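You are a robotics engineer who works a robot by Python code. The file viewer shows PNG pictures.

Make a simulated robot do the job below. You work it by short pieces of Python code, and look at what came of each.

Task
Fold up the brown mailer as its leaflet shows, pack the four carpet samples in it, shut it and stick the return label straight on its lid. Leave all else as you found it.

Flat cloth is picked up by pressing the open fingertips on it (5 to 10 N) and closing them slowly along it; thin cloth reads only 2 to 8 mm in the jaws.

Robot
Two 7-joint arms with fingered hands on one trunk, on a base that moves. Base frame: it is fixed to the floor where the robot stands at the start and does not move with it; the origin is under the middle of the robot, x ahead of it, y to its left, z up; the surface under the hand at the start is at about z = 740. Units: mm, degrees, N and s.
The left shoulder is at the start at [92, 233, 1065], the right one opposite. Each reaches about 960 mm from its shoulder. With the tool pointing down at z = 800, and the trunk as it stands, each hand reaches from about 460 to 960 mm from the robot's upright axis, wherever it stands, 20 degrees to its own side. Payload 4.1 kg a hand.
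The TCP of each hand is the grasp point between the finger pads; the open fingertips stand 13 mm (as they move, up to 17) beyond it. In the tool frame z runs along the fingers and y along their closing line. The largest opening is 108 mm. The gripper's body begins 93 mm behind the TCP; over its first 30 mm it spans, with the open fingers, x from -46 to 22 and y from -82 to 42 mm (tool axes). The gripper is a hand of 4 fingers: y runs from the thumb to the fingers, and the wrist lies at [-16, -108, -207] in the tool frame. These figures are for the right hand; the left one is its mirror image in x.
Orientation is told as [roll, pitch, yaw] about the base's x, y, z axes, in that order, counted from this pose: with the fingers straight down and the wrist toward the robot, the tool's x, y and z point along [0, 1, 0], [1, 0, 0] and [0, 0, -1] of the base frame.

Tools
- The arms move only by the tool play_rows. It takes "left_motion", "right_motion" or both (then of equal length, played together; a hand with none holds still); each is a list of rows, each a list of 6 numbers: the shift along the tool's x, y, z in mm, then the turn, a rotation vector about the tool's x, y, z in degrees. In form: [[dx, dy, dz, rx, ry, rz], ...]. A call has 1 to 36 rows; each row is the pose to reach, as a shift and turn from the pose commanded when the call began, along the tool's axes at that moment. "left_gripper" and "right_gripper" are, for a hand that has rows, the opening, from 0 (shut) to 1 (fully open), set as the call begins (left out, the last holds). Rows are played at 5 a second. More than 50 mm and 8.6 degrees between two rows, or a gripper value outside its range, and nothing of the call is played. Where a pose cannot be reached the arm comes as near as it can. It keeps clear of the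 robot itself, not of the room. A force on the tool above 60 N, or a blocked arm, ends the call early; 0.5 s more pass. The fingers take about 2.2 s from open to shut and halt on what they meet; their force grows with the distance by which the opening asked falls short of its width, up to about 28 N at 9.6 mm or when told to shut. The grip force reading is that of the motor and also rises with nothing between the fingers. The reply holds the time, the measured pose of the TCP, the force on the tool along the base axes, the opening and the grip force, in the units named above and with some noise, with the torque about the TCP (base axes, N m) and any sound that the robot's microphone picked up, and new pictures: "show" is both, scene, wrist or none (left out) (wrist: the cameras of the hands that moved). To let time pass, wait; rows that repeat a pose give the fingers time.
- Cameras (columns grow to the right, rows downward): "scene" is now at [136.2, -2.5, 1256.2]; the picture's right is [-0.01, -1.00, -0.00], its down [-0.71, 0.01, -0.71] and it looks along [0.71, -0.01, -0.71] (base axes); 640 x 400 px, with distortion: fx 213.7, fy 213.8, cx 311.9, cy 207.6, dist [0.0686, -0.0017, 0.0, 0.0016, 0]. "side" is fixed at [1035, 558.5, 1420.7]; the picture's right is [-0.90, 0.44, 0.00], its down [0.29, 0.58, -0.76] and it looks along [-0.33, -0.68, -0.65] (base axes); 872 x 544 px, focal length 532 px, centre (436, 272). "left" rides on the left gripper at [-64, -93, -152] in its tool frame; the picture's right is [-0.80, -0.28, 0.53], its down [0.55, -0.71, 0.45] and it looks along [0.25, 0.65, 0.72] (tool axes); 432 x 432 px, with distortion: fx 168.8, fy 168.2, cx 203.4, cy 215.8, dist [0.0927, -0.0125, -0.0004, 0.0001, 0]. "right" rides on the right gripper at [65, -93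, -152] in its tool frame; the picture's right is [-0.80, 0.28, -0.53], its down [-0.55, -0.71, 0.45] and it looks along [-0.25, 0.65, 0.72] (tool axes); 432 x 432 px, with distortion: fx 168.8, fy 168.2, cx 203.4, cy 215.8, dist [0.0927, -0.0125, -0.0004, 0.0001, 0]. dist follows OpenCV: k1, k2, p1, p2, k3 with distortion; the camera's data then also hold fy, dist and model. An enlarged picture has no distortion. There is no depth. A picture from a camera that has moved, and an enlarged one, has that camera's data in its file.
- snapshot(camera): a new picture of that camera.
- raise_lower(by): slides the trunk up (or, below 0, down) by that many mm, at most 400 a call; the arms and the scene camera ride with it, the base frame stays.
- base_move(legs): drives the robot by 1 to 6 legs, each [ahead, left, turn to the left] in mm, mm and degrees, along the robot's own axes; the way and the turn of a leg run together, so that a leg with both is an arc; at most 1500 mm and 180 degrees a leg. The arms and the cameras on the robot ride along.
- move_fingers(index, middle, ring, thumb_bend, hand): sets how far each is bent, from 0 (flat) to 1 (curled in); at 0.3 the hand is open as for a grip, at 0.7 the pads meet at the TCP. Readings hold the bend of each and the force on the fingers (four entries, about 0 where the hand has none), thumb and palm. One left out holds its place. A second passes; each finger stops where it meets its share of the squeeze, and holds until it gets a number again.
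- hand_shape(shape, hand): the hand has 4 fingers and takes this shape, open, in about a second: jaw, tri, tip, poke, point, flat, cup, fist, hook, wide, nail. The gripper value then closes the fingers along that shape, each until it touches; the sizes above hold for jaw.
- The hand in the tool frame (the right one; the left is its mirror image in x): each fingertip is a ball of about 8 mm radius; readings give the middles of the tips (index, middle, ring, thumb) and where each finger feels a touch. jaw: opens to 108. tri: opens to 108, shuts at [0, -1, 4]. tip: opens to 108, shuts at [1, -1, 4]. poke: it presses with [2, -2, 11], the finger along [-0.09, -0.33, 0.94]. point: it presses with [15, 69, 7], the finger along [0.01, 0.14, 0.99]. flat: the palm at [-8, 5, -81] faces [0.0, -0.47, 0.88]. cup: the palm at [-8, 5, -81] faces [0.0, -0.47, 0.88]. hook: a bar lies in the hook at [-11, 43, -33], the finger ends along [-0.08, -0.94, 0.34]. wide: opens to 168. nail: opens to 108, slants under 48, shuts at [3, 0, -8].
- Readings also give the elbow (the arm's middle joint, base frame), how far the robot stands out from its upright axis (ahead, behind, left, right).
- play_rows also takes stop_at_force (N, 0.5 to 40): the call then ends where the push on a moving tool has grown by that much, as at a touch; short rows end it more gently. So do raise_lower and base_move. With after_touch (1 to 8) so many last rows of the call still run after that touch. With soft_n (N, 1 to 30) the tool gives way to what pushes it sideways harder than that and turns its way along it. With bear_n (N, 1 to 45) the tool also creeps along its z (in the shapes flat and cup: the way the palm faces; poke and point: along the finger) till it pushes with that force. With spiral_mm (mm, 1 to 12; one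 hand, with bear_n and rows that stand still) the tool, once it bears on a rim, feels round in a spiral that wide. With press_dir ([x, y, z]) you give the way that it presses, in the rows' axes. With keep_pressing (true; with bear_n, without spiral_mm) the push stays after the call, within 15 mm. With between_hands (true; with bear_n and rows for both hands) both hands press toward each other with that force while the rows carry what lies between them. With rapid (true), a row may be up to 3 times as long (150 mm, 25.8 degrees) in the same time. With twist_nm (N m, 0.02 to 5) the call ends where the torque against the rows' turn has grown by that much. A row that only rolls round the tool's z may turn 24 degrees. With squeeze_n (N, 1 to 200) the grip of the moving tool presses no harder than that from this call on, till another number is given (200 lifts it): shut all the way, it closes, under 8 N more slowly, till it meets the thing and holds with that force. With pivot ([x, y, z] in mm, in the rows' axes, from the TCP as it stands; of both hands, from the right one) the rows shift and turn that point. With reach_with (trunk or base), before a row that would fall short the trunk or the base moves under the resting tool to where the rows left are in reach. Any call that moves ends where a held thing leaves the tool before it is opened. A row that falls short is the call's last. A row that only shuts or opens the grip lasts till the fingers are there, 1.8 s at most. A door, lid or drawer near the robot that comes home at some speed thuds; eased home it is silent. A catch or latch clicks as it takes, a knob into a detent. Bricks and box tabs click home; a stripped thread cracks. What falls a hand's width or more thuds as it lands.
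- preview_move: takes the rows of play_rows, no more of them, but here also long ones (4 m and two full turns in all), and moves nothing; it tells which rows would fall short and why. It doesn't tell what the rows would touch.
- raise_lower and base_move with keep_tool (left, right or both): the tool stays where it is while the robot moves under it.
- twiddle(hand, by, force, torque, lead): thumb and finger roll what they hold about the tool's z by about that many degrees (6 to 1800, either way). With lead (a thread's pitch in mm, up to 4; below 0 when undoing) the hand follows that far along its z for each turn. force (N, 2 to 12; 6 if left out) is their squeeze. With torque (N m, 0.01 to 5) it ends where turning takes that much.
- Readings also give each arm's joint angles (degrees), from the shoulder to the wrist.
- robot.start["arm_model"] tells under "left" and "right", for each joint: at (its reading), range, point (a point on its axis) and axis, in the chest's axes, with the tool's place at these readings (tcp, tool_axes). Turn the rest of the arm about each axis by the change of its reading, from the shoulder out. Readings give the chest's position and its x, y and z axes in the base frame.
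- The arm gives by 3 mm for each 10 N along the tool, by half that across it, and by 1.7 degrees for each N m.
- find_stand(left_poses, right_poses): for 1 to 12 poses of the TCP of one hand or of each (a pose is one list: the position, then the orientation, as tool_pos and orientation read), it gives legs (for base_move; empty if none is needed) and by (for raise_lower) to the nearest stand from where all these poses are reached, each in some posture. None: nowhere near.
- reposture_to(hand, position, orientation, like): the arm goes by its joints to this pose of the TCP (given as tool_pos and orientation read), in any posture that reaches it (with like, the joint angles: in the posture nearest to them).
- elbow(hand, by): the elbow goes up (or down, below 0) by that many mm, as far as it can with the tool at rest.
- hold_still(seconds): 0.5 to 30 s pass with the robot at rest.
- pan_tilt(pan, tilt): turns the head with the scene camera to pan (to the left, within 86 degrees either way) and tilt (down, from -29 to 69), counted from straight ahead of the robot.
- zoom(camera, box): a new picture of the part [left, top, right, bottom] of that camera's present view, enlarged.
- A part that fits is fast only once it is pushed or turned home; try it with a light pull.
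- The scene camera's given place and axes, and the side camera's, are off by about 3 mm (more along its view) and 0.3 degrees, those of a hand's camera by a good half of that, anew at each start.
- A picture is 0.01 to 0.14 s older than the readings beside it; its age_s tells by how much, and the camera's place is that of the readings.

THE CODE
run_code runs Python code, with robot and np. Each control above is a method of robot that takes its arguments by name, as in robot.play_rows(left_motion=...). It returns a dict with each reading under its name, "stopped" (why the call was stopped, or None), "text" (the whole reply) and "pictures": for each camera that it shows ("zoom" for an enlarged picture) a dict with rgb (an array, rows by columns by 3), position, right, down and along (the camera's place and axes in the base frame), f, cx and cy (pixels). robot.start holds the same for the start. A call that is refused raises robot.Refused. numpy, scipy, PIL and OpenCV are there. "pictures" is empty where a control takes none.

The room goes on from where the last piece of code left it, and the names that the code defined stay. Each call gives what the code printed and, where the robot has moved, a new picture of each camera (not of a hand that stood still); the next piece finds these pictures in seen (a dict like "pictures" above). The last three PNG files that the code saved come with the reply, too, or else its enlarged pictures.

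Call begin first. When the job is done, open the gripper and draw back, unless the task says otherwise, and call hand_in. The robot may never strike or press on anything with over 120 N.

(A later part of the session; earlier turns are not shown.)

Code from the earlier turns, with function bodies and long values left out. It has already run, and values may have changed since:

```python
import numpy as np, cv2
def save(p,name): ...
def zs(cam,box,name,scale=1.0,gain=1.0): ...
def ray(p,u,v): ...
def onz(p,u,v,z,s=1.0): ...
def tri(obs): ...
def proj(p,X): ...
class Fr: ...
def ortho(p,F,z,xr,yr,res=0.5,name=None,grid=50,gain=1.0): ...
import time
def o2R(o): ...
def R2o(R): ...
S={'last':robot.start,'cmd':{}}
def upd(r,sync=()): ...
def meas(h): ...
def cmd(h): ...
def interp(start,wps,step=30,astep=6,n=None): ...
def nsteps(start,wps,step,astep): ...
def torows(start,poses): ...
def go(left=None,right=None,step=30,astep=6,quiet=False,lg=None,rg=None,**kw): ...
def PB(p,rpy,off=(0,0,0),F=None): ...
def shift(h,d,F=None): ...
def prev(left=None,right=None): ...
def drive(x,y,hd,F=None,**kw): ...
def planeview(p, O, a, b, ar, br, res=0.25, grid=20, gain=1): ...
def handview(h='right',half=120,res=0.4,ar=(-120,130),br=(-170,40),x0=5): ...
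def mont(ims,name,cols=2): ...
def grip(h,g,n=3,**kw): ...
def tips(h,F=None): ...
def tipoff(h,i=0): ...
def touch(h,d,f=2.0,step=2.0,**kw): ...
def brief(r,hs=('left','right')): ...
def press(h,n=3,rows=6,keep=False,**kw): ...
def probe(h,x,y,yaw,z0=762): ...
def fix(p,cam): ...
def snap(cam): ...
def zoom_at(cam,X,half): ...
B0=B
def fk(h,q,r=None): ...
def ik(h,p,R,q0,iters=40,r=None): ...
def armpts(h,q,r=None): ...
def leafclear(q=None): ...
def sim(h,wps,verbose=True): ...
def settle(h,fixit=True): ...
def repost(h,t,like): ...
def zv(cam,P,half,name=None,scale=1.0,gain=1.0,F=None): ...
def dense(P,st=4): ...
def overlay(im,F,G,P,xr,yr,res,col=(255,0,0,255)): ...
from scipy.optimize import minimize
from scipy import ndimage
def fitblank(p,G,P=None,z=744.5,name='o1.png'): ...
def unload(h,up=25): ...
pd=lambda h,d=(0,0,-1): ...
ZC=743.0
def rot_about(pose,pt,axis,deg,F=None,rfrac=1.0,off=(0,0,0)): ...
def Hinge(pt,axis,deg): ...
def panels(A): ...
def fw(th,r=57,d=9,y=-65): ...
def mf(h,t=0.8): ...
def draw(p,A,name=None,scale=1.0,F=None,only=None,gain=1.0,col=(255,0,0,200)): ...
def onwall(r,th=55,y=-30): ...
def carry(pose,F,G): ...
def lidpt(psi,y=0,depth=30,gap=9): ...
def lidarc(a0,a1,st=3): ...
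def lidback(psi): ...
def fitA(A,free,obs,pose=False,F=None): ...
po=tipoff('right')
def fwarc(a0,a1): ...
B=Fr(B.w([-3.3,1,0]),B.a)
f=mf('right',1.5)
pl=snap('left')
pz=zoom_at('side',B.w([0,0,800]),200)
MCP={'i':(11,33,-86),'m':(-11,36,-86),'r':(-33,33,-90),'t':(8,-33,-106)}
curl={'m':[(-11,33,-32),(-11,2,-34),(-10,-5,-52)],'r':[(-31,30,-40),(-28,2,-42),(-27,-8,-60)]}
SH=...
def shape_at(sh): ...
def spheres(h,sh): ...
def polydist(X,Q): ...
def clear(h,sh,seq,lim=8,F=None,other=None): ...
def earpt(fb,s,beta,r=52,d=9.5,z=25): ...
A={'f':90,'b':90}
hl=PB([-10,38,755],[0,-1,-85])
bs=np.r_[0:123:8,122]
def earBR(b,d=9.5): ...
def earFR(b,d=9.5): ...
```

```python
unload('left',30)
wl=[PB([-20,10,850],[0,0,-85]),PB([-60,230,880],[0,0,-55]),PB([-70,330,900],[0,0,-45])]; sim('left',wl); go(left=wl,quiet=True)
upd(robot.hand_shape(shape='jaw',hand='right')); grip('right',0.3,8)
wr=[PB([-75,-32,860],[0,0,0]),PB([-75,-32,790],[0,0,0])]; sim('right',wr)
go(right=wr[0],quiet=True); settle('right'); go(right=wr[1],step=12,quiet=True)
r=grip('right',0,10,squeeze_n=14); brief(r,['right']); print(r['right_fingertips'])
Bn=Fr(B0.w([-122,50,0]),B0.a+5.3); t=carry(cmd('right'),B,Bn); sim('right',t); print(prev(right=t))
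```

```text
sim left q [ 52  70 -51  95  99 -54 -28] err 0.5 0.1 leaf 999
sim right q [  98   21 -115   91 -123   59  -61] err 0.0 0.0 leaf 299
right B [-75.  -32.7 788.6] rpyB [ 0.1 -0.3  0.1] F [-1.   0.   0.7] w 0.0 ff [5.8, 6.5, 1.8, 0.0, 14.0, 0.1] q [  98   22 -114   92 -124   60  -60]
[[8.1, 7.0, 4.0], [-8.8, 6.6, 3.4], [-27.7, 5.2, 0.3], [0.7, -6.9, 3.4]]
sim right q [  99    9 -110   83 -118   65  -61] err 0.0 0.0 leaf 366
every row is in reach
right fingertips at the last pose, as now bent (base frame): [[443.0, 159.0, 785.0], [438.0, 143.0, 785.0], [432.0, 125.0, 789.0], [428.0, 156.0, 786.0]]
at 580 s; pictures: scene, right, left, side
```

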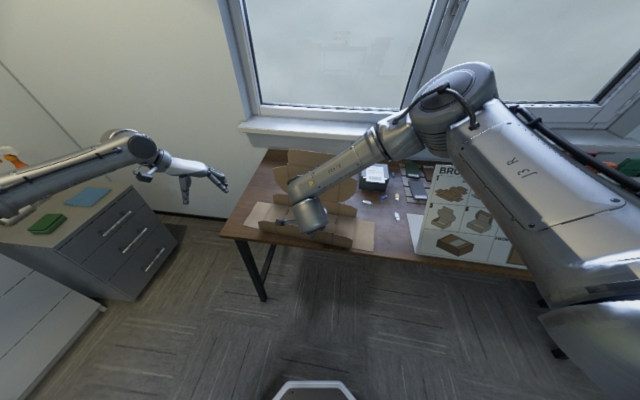

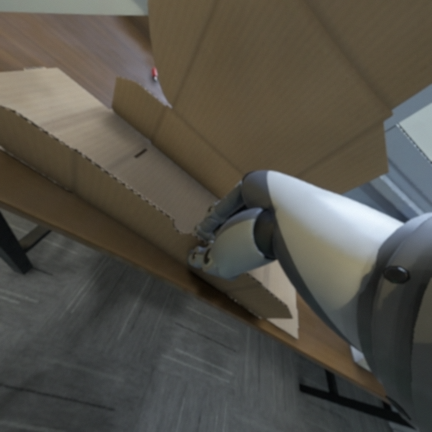

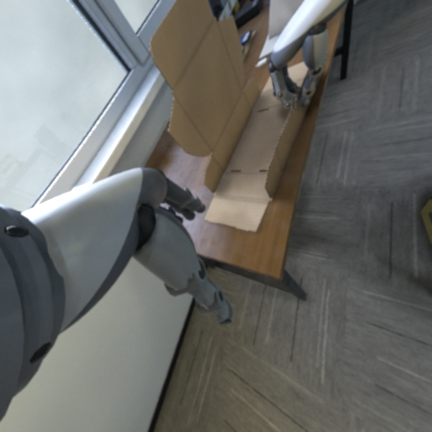

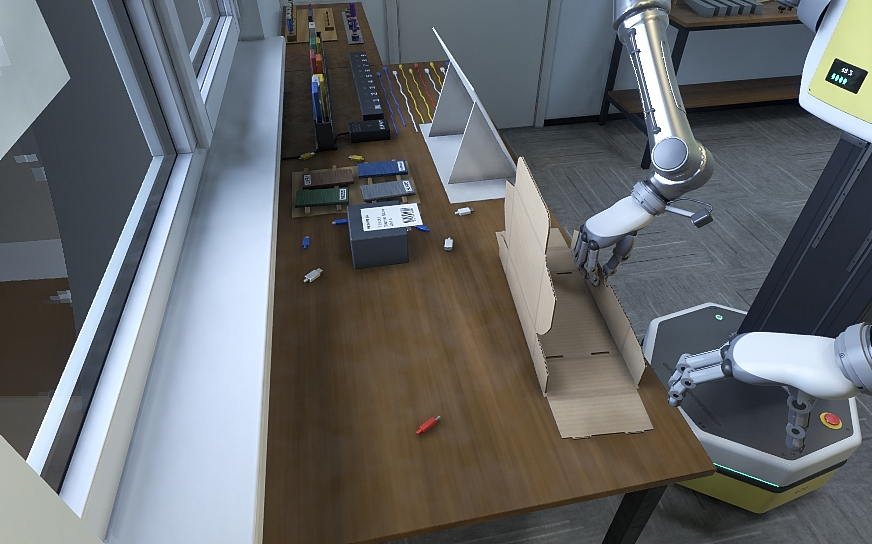

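```python
def visible(P,X,C):
    vis=np.ones(len(X),bool)
    for n,Q in P.items():
        nn=np.zeros(3)
        for a,b in zip(Q,np.roll(Q,-1,0)): nn+=np.cross(a-Q[0],b-Q[0])
        nn/=np.linalg.norm(nn); d=C-X; den=d@nn; t=((Q[0]-X)@nn)/np.where(abs(den)<1e-6,1e-6,den)
        m=(t*np.linalg.norm(d,axis=1)>5)&(t<1)
        if m.any():
            I=X[m]+d[m]*t[m,None]; hit=polydist(I,Q)<0.01; idx=np.where(m)[0][hit]; vis[idx]=False
    return vis
FREE={'f':[2,5],'b':[],'lid':[],'tuck':[1,2,3,4,5,6,7],'eF':[0,1,2,3],'eB':[0,1,2,3],'w':[0,1,2,3,4,5],'s':[0,2],'t':[],'i':[0,1,2],'base':[]}
def edgepts(P,spec,names=None,extra=None):
    out=[]
    for n,i,ts in spec:
        Q=P[n]; a,b=Q[i],Q[(i+1)%len(Q)]; out.append(a+(b-a)*ts[:,None])
    return np.concatenate(out)
def autofit(pics,A,free=(),pose=True,F=None,edges=None,trunc=9,lo=25,hi=60,skip=(),name='a.png',scale=1.4,span=6):
    F=F or B; P=panels(A); spec=[]
    for n,Q in P.items():
        if n in skip: continue
        k=n if n in FREE else n[:-1]; ids=list(FREE[k])+list((edges or {}).get(n,[]))
        for i in ids:
            L=np.linalg.norm(Q[i]-Q[(i+1)%len(Q)]); m=max(1,int(L/5)); spec.append((n,i,(np.arange(m)+.5)/m))
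    X0=edgepts(P,spec); data=[]
    for p in pics:
        g=cv2.GaussianBlur(p['rgb'],(0,0),1.0); e=cv2.Canny(g,lo,hi); dt=ndimage.distance_transform_edt(e==0)
        vis=visible(P,X0,F.l(p['position'])); uv=proj(p,F.w(X0)); H,Wd=dt.shape
        vis&=(uv[:,0]>5)&(uv[:,0]<Wd-5)&(uv[:,1]>5)&(uv[:,1]<H-5)&(((F.w(X0)-p['position'])@np.array(p['along']))>0.5*np.linalg.norm(F.w(X0)-p['position'],axis=1))
        data.append((p,dt,vis))
    def mk(v):
        a={**A,**{k:A.get(k,0)+v[i] for i,k in enumerate(free)}}
        return a,(Fr(F.w([v[-3],v[-2],0]),F.a+v[-1]*0.4) if pose else F)
    def cost(v,T):
        a,G=mk(v); X=G.w(edgepts(panels(a) if free else P,spec)); c=[]
        for p,dt,vis in data:
            uv=proj(p,X[vis]); d=ndimage.map_coordinates(dt,[uv[:,1],uv[:,0]],order=1,mode='nearest'); c.append(d/(d+T))
        return np.concatenate(c).mean()
    n=len(free)+(3 if pose else 0); rs=np.random.RandomState(0)
    c0=[np.zeros(n)]+[rs.randn(n)*span for _ in range(60 if free else 400)]; c0.sort(key=lambda v:cost(v,6)); best=None
    for v in c0[:3]:
        for T in (6,2):
            s=minimize(cost,v,args=(T,),method='Nelder-Mead',options=dict(initial_simplex=v+np.vstack([np.zeros(n),np.eye(n)*T*0.6]),xatol=0.1,fatol=1e-3,maxfev=250)); v=s.x
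        if best is None or s.fun<best.fun: best=s
    a,G=mk(best.x); print({k:round(float(a[k]),1) for k in free},'B0',B0.l(G.o)[:2],round(G.a-B0.a,1),'cost',round(best.fun,2))
    if name: draw(pics[0],a,name,scale,F=G)
    return a,G
pz=zoom_at('side',B.w([0,0,800]),220); t0=time.time()
A,G=autofit([pz],{'f':90,'b':90},F=Fr(B.w([8,-5,0]),B.a-2.5)); print(time.time()-t0)
```

```text
{} B0 [-59.3 -49.6] 0.9 cost 0.42
0.6450381278991699
at 580 s; pictures: a.png
```

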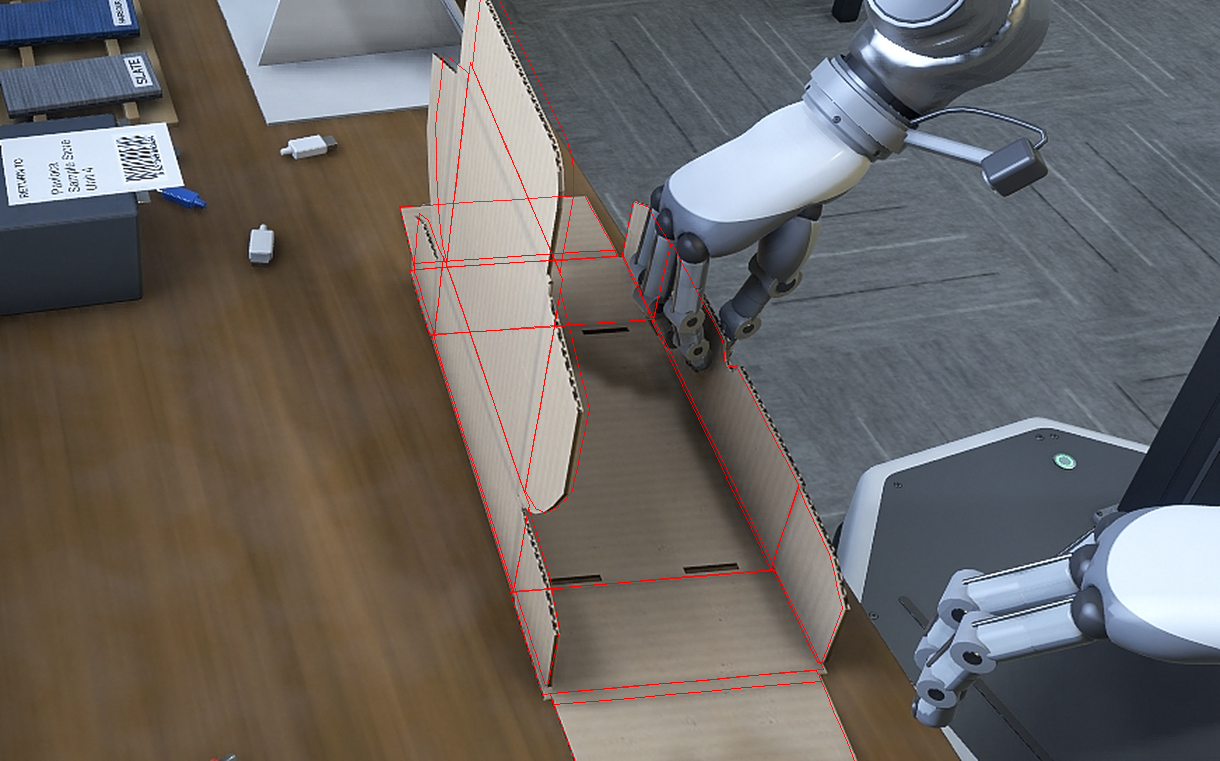

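```python
B=G
t=carry(cmd('right'),B,Bn); go(right=[shift('right',[0,0,1.5]),(t[0]+[0,0,1.5],t[1]),t],step=8,astep=1.5)
B=Bn; grip('right',0.3,8); go(right=shift('right',[0,0,70]),step=15,quiet=True); go(right=PB([-60,-260,880],[0,0,20]),quiet=True)
pz=zoom_at('side',B.w([0,0,800]),220)
A,B=autofit([pz],{'f':90,'b':89},free=('f','b'))
```

```text
right B [-133.5   63.5  789.3] rpyB [-0.1 -0.5  8.2] F [ 0.5 -0.2 -0.2] w 0.0 ff [7.3, 5.5, 0.7, 0.0, 13.3, 0.1] q [  99    9 -110   85 -120   64  -62]
{'f': 87.5, 'b': 88.0} B0 [-116.   42.] -0.9 cost 0.24
at 590 s; pictures: scene, right, side, a.png
```

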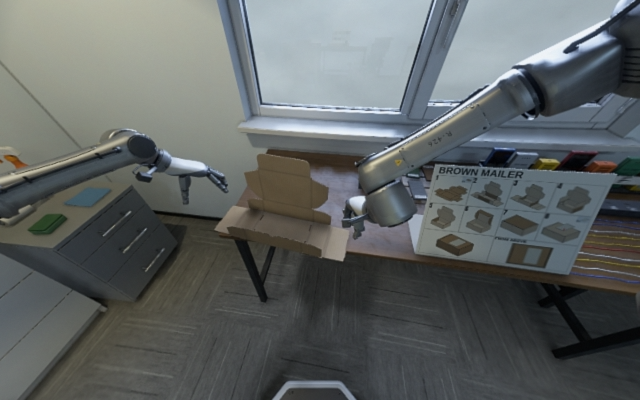

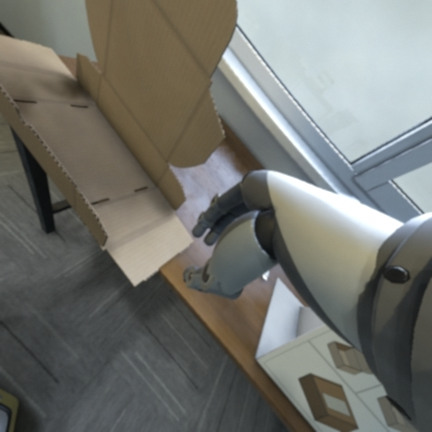

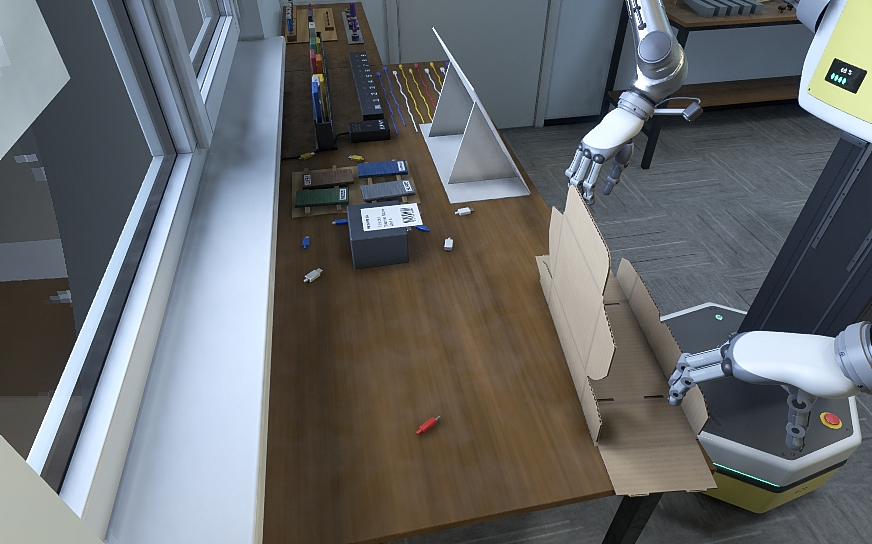

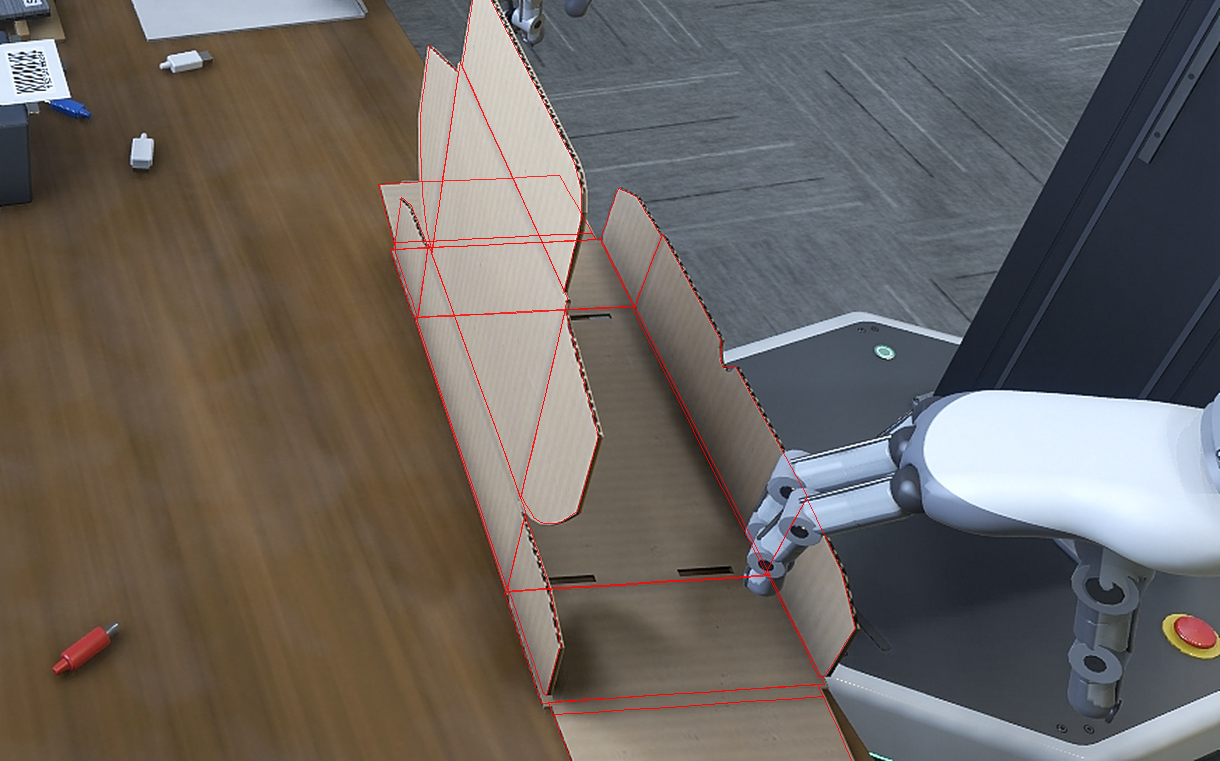

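```python
def hold(h,x,y,yaw,n=20,pitch=-1,via=()):
    wl=list(via)+[PB([x,y,850],[0,pitch,yaw]),PB([x,y,785],[0,pitch,yaw])]
    q,e,c=sim(h,wl)
    assert e<5
    go(**{h:wl},quiet=True); settle(h); go(**{h:PB([x,y,757.5],[0,pitch,yaw])},step=10,quiet=True)
    r=press(h,n,12,keep=True,press_dir=pd(h)); brief(r,[h])
hold('left',-10,38,-80,16,via=[PB([-50,200,880],[0,0,-60])])
upd(robot.hand_shape(shape='point',hand='right'))
def earBR(b,d=9.5): return PB(earpt('B',-1,b,r=np.interp(b,[0,40],[57,54]),d=d),[np.interp(b,[0,90],[25,15]),0,np.interp(b,[0,90],[20,45])],po)
def earFR(b,d=9.5): return PB(earpt('F',-1,b,d=d),[0,0,np.interp(b,[0,90],[15,55])],po)
clear('right','point',[(earBR(b),{**A,'eBR':b}) for b in bs],other=('jaw',))
clear('right','point',[(earFR(b),{**A,'eFR':b,'eBR':92}) for b in bs],other=('jaw',))
app=[PB([40,-230,860],[15,0,20],po),PB([100,-215,800],[25,0,20],po),PB([100,-190,768],[25,0,20],po),earBR(0,22)]
clear('right','point',[(p,A) for p in interp(cmd('right'),app,10)])
sim('right',app+[earBR(b) for b in bs]); print(prev(right=app+[earBR(b) for b in bs]).split('\n')[0])
```

```text
sim left q [ 55  44 -57  83 101 -65 -59] err 0.0 0.0 leaf 999
left B [ -9.6  37.3 753.2] rpyB [  0.5  -1.9 -80.5] F [-4.   3.1 13.3] w 105.6 ff [0.1, 10.8, 0.1, 0.1, 3.3, 0.0] q [ 53  43 -58  80 102 -63 -63]
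  clear: eBR/i2:-1@0, eBR/i3:1@0
  clear: eFR/i2:2@0, eFR/i3:1@0
  clear: eBR/t3:6@20
sim right q [  95   33 -122   93 -149   16  -69] err 0.5 0.0 leaf 163
every row is in reach
at 601 s; pictures: scene, right, left, side
```

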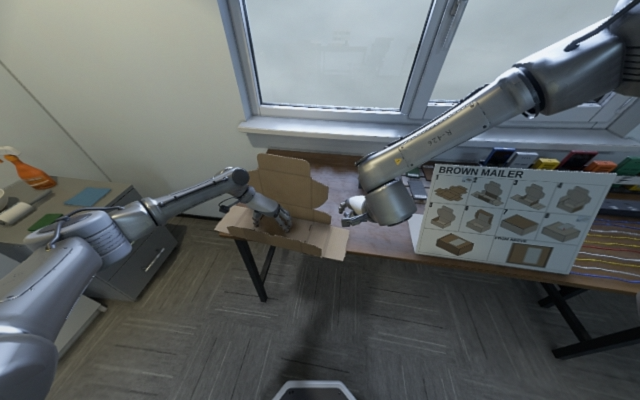

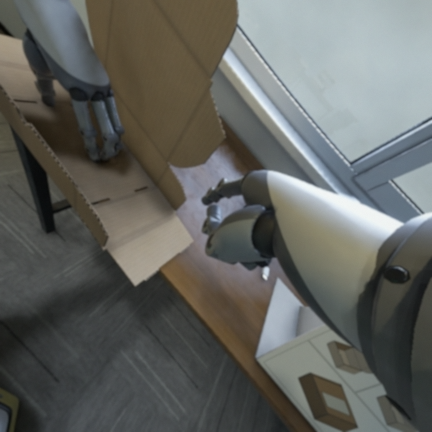

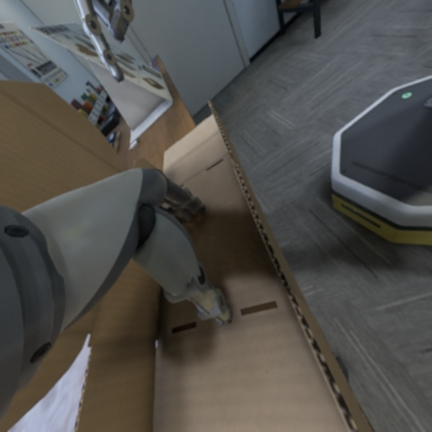

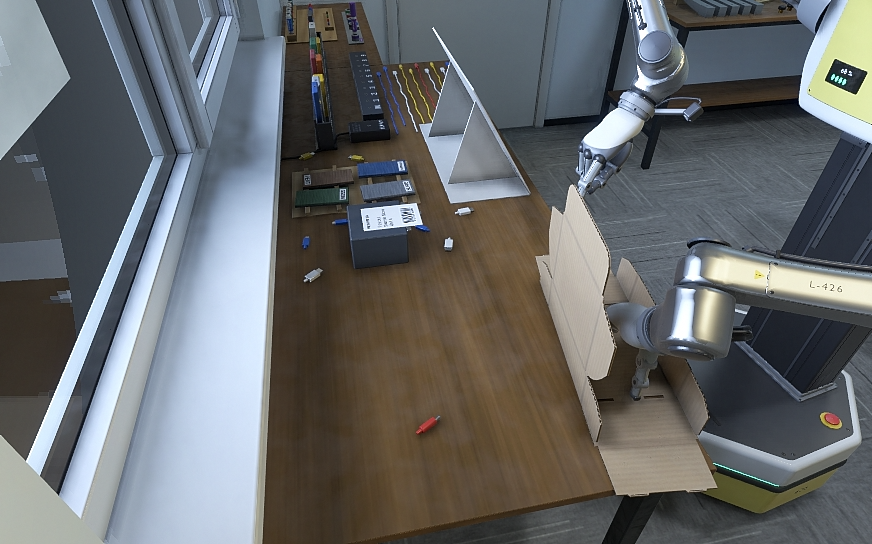

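```python
go(right=app[:2],quiet=True); settle('right'); go(right=app[2:],step=10,quiet=True)
go(right=[earBR(b) for b in np.arange(0,61,4)],quiet=True); print(mf('right'),S['last']['right_finger forces'])
pl=snap('right'); draw(pl,{**A,'eBR':60},'a.png',2)
go(right=[earBR(b) for b in np.r_[64:122:4,122]],quiet=True); print(mf('right',1.5),S['last']['right_finger forces'])
pl=snap('right'); draw(pl,{**A,'eBR':122},'b.png',2)
go(right=[earBR(b) for b in np.arange(118,59,-6)],quiet=True); go(right=shift('right',[-10,-30,70]),quiet=True)
pl=snap('right'); draw(pl,{**A,'eBR':90},'c.png',2)
```

```text
[ 0.4 -0.4 -0.3] [0.9, 0.1, 0.0, 0.0, 0.0, 0.0]
[-0.3 -0.4  0.2] [0.8, 0.0, 0.1, 0.0, 0.0, 0.1]
at 621 s; pictures: scene, right, side, a.png, b.png, c.png
```

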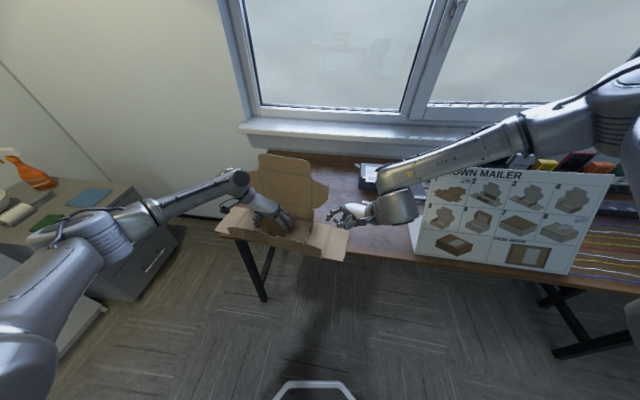

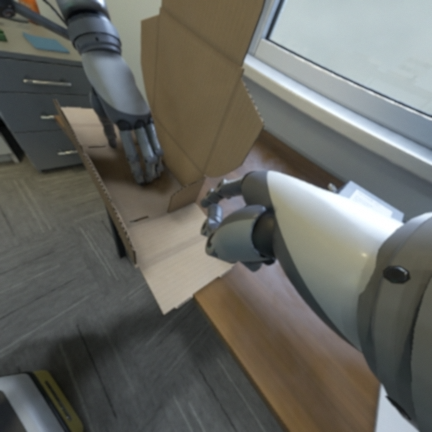

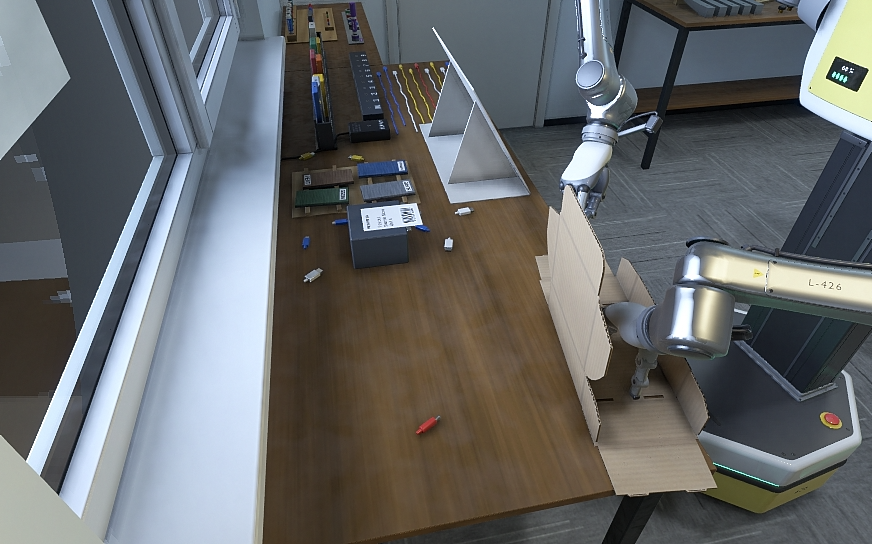

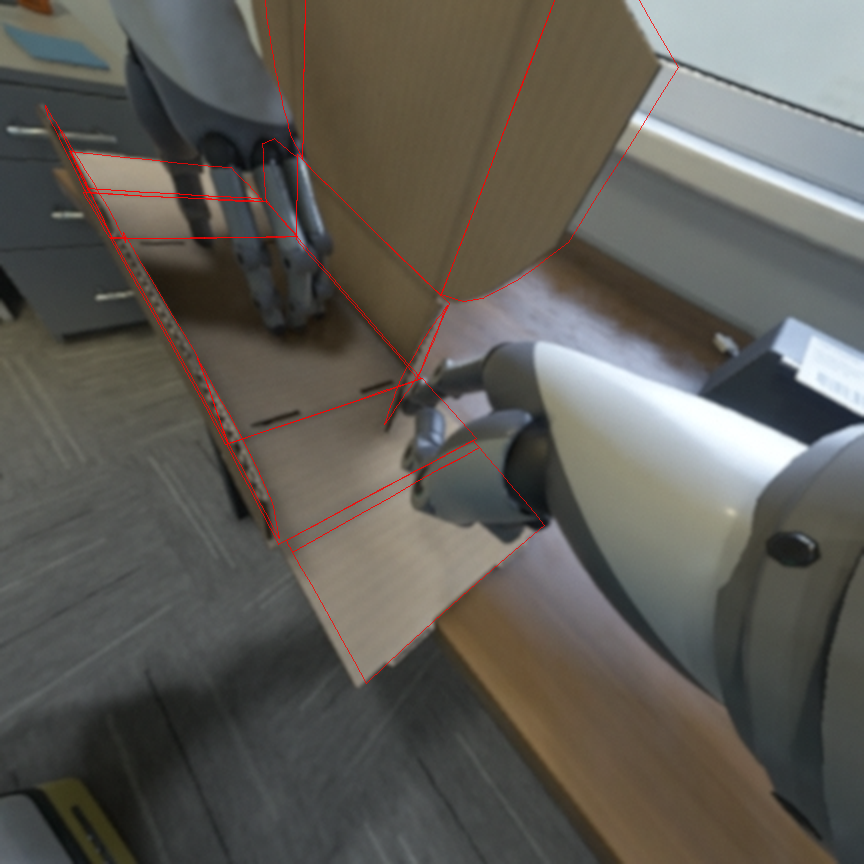

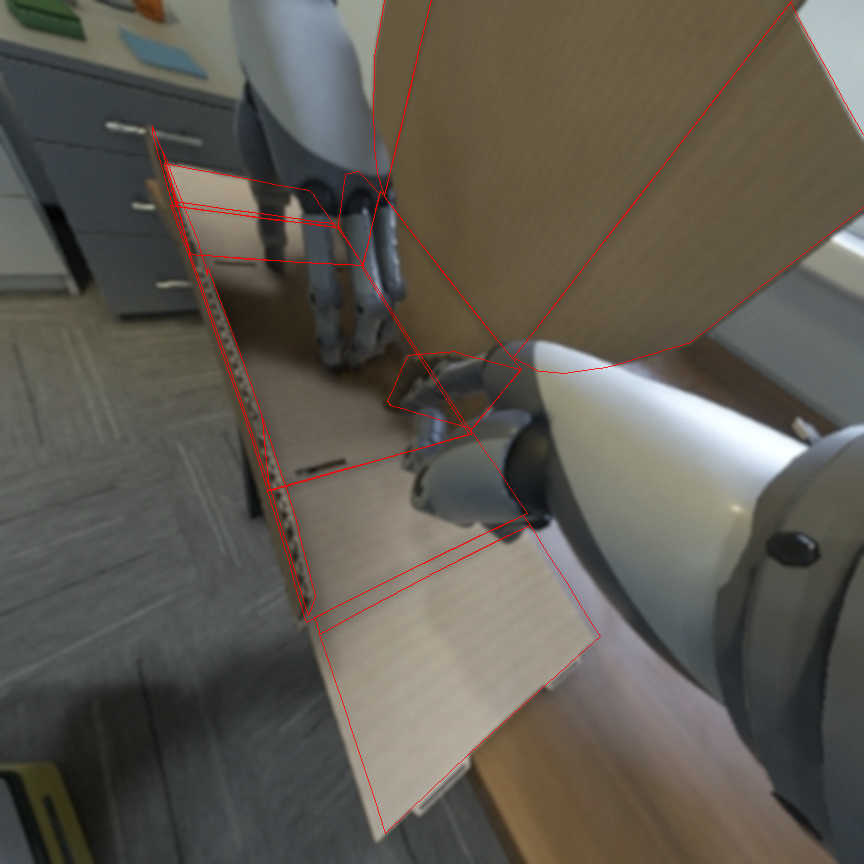

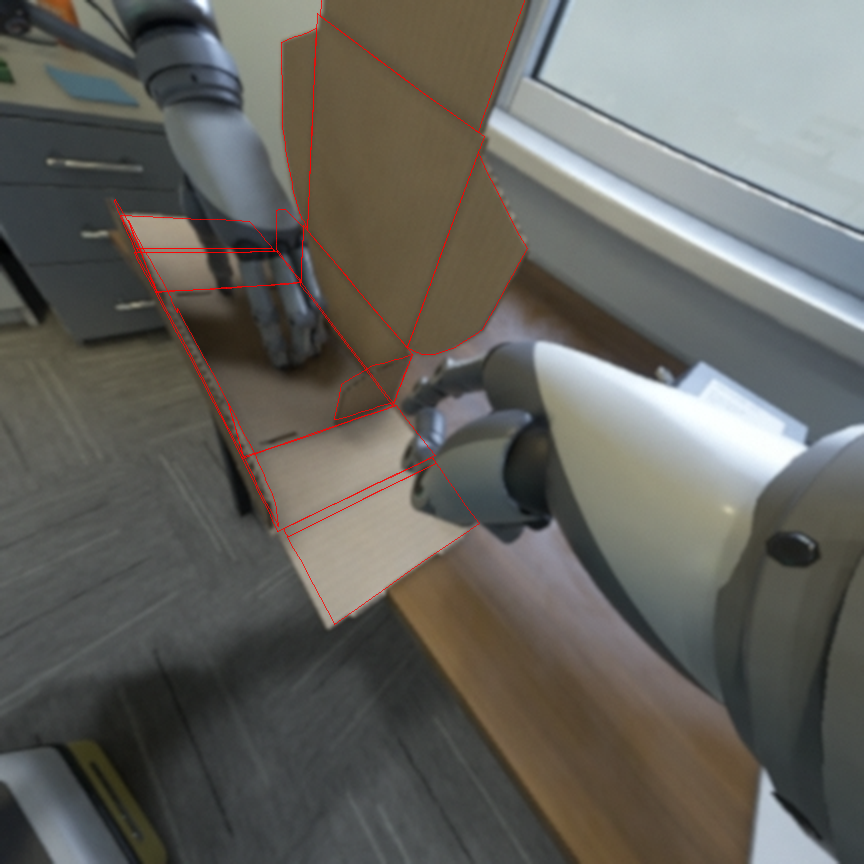

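```python
app=[PB([-100,-180,850],[0,0,15],po),earFR(0,26)]
clear('right','point',[(p,A) for p in interp(cmd('right'),app,10)]); sim('right',app+[earFR(b) for b in bs])
go(right=app[:1],quiet=True); settle('right'); go(right=app[1:],step=12,quiet=True)
go(right=[earFR(b) for b in np.r_[0:124:4,124]],quiet=True); print(mf('right',1.5),S['last']['right_finger forces'])
pl=snap('right'); draw(pl,{**A,'eBR':90,'eFR':124},'b.png',2)
go(right=[earFR(b) for b in np.arange(118,59,-6)],quiet=True); go(right=shift('right',[-10,-30,70]),quiet=True); upd(robot.hold_still(seconds=0.7))
pl=zoom_at('left',B.w([0,-106,770]),110); draw(pl,{**A,'eBR':90,'eFR':90},'a.png',2,gain=1.5)
pl=zoom_at('right',B.w([0,-106,770]),110); draw(pl,{**A,'eBR':90,'eFR':90},'c.png',2)
```

```text
clear: 
sim right q [  97   30 -120  102 -147   30  -83] err 0.5 0.1 leaf 272
[ 0.6 -0.7  0.3] [0.5, 0.0, 0.1, 0.0, 0.0, 0.0]
at 639 s; pictures: scene, right, side, b.png, a.png, c.png
```

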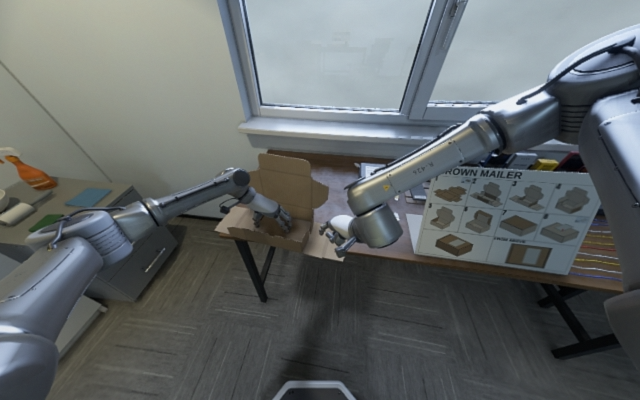

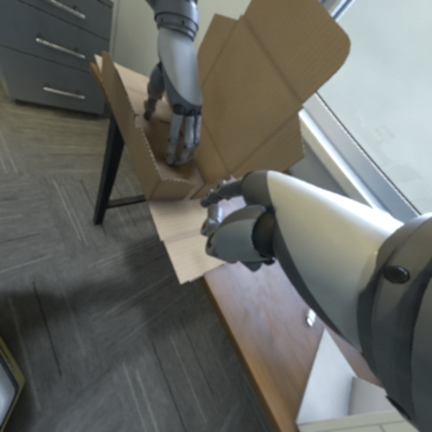

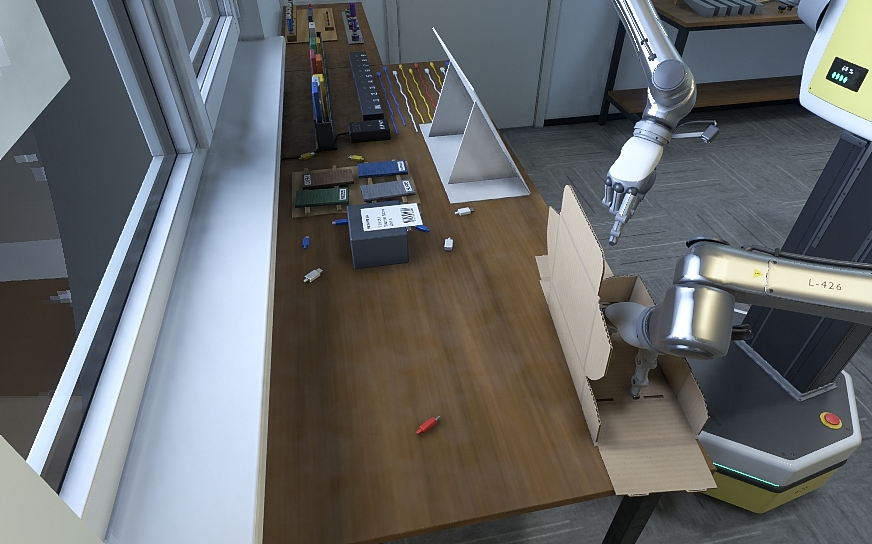

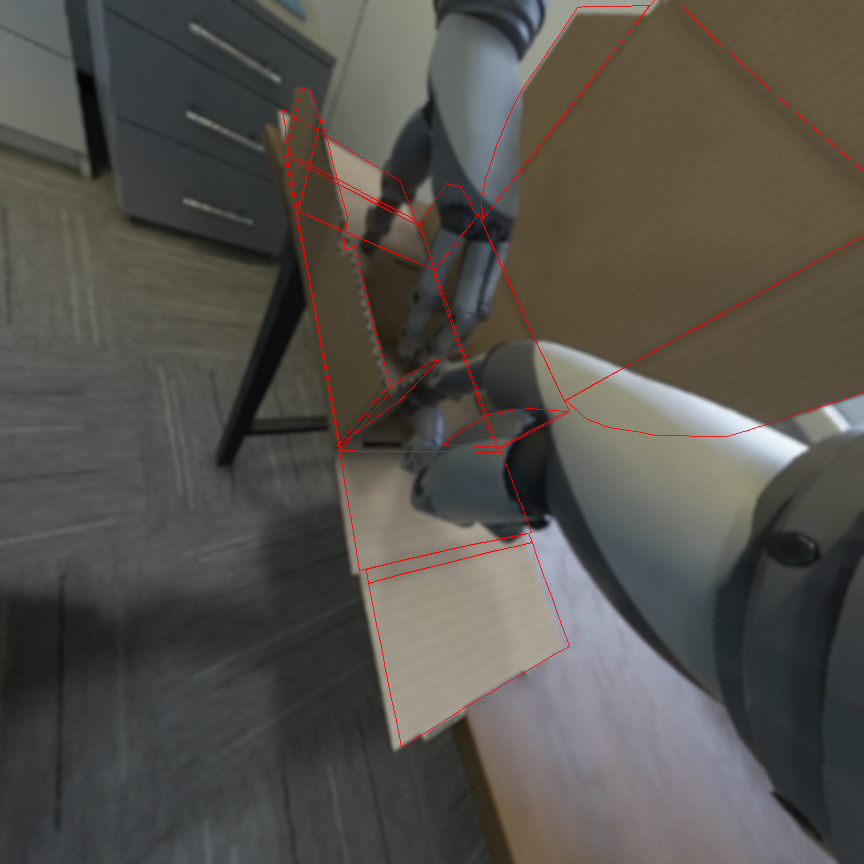

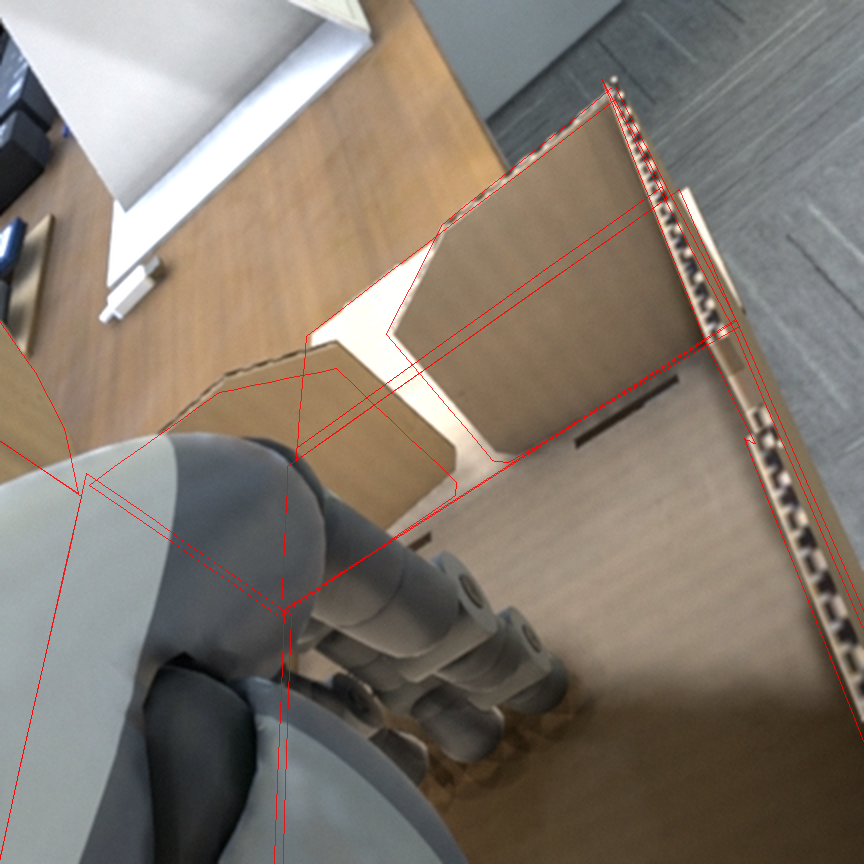

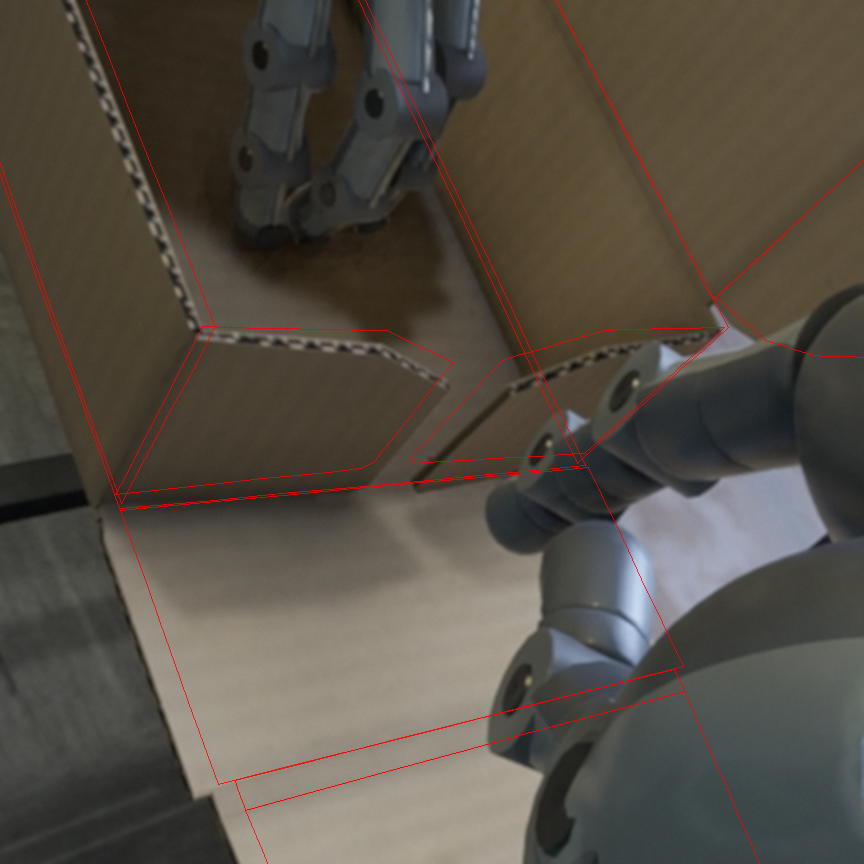

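```python
A.update(eBR=82,eFR=89)
b2=np.r_[68:134:4,134]
def earBR2(b,d=9.5): return PB(earpt('B',-1,b,r=54,d=d,z=30),[10,0,50],po)
def earFR2(b,d=9.5): return PB(earpt('F',-1,b,d=d,z=30),[0,0,55],po)
clear('right','point',[(earBR2(b),{**A,'eBR':b}) for b in b2],other=('jaw',))
clear('right','point',[(earFR2(b),{**A,'eFR':b,'eBR':92}) for b in b2[:-1]],other=('jaw',))
```

```text
clear: eBR/i2:5@16, eBR/i3:2@1
  clear: eFR/i2:4@1, eFR/i3:2@1
at 639 s; pictures: none, as the robot has not moved
```

```python
settle('right',False)
go(right=[earFR2(66)]+[earFR2(b) for b in np.r_[72:129:4,129]],step=15,quiet=True); mf('right',1.5)
go(right=[earFR2(b) for b in np.arange(122,65,-6)]+[earBR2(64)],step=10,quiet=True)
go(right=[earBR2(b) for b in b2],quiet=True); mf('right',1.5)
go(right=[earBR2(b) for b in np.arange(128,65,-6)],quiet=True); go(right=shift('right',[-10,-30,70]),quiet=True); upd(robot.hold_still(seconds=0.7))
pl=zoom_at('left',B.w([0,-106,770]),110); draw(pl,{**A,'eBR':90,'eFR':90},'a.png',2,gain=1.5)
pl=zoom_at('right',B.w([0,-106,770]),110); draw(pl,{**A,'eBR':90,'eFR':90},'c.png',2)
```

```text
at 660 s; pictures: scene, right, side, a.png, c.png
```

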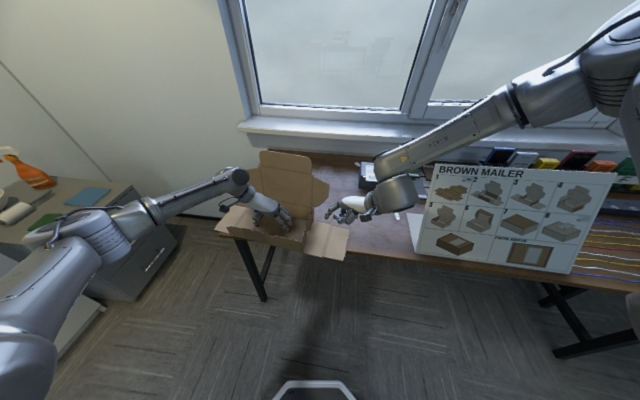

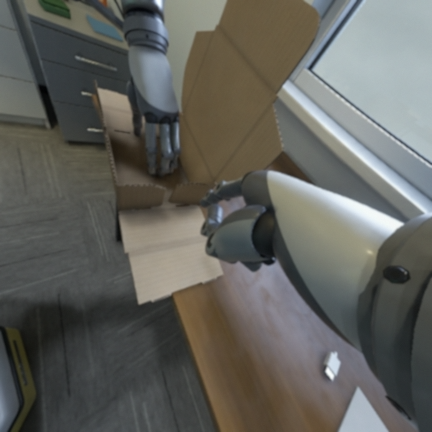

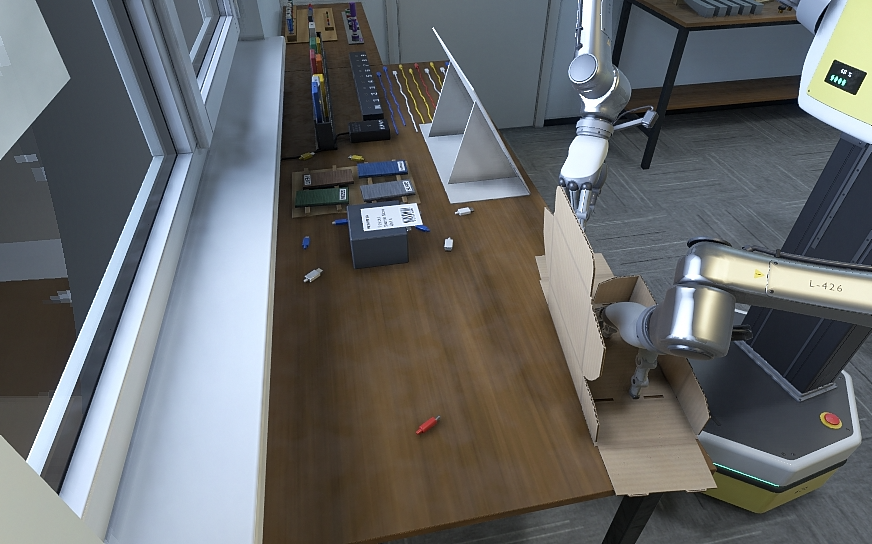

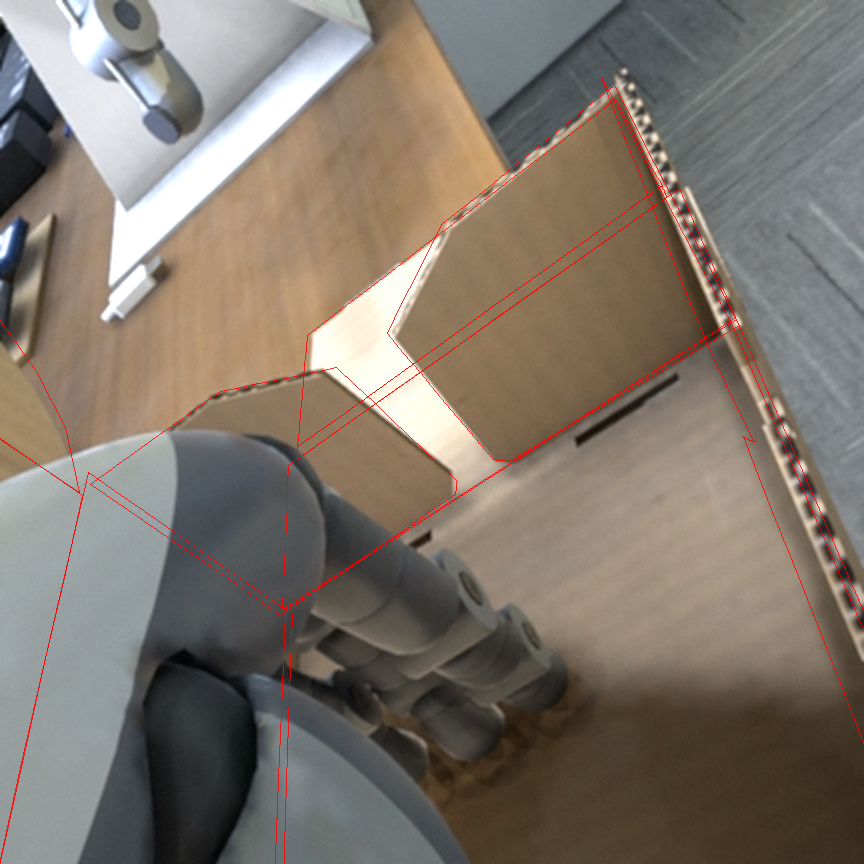

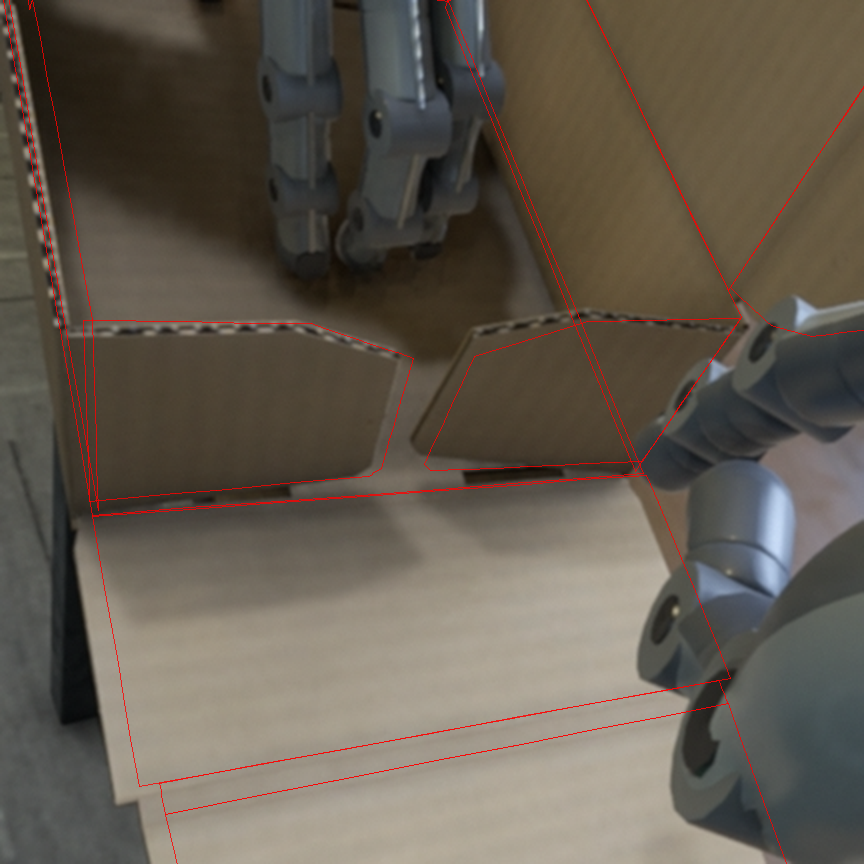

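```python
A.update(eBR=94,eFR=93,f=86,b=86)
go(right=PB([-60,-240,880],[0,0,40]),quiet=True); upd(robot.hand_shape(shape='jaw',hand='right')); grip('right',0.6,6)
def release(h,up=30):
    r=upd(robot.play_rows(**{h+'_motion':[[0]*6]*10},bear_n=1,press_dir=pd(h)),(h,))
    unload(h,up)
release('left')
go(left=[PB([-20,50,850],[0,0,-80]),PB([-60,260,880],[0,0,-45])],quiet=True); upd(robot.hand_shape(shape='point',hand='left')); upd(robot.hold_still(seconds=1)); pol=tipoff('left'); print(pol)
pz=zoom_at('side',B.w([0,0,800]),220); A,B=autofit([pz],A,free=('f','b'),span=3)
hr=PB([-12,-28,755],[0,-1,70])
clear('right',('jaw',0.6),[(hr,{**A,'eFL':130,'eBL':130})]); sim('right',[PB([-12,-28,850],[0,-1,70]),hr])
def earBL(b,d=9.5): return PB(earpt('B',1,b,r=np.interp(b,[0,40],[57,54]),d=d),[-np.interp(b,[0,90],[25,12]),0,-np.interp(b,[0,90],[20,48])],pol)
def earFL(b,d=9.5): return PB(earpt('F',1,b,d=d),[0,0,-np.interp(b,[0,90],[15,55])],pol)
bs=np.r_[0:131:8,131]
clear('left','point',[(earBL(b),{**A,'eBL':b}) for b in bs],other=(('jaw',0.6),hr))
clear('left','point',[(earFL(b),{**A,'eFL':b,'eBL':92}) for b in bs],other=(('jaw',0.6),hr))
appB=[PB([40,230,860],[-15,0,-20],pol),PB([100,215,800],[-25,0,-20],pol),PB([100,190,768],[-25,0,-20],pol),earBL(0,22)]
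sim('left',appB+[earBL(b) for b in bs]); print(prev(left=appB+[earBL(b) for b in bs]).split('\n')[0])
```

```text
[-14.3  67.7   0.1]
{'f': 85.8, 'b': 83.8} B0 [-116.2   41.8] -1.0 cost 0.22
  clear: base/i3:-2@0, base/m3:-2@0, base/r3:3@0, base/t3:-2@0, table/i3:3@0, table/m3:3@0, table/r3:7@0, table/t3:3@0
sim right q [ 104    8 -137   70 -124   -1  -98] err 0.2 0.1 leaf 309
  clear: eBL/i2:-5@0, eBL/i3:-2@0
  clear: eFL/i2:1@2, eFL/i3:0@0
sim left q [ 53  49 -57  72 105 -59 -42] err 0.4 0.1 leaf 999
every row is in reach
at 674 s; pictures: scene, right, left, side, a.png
```

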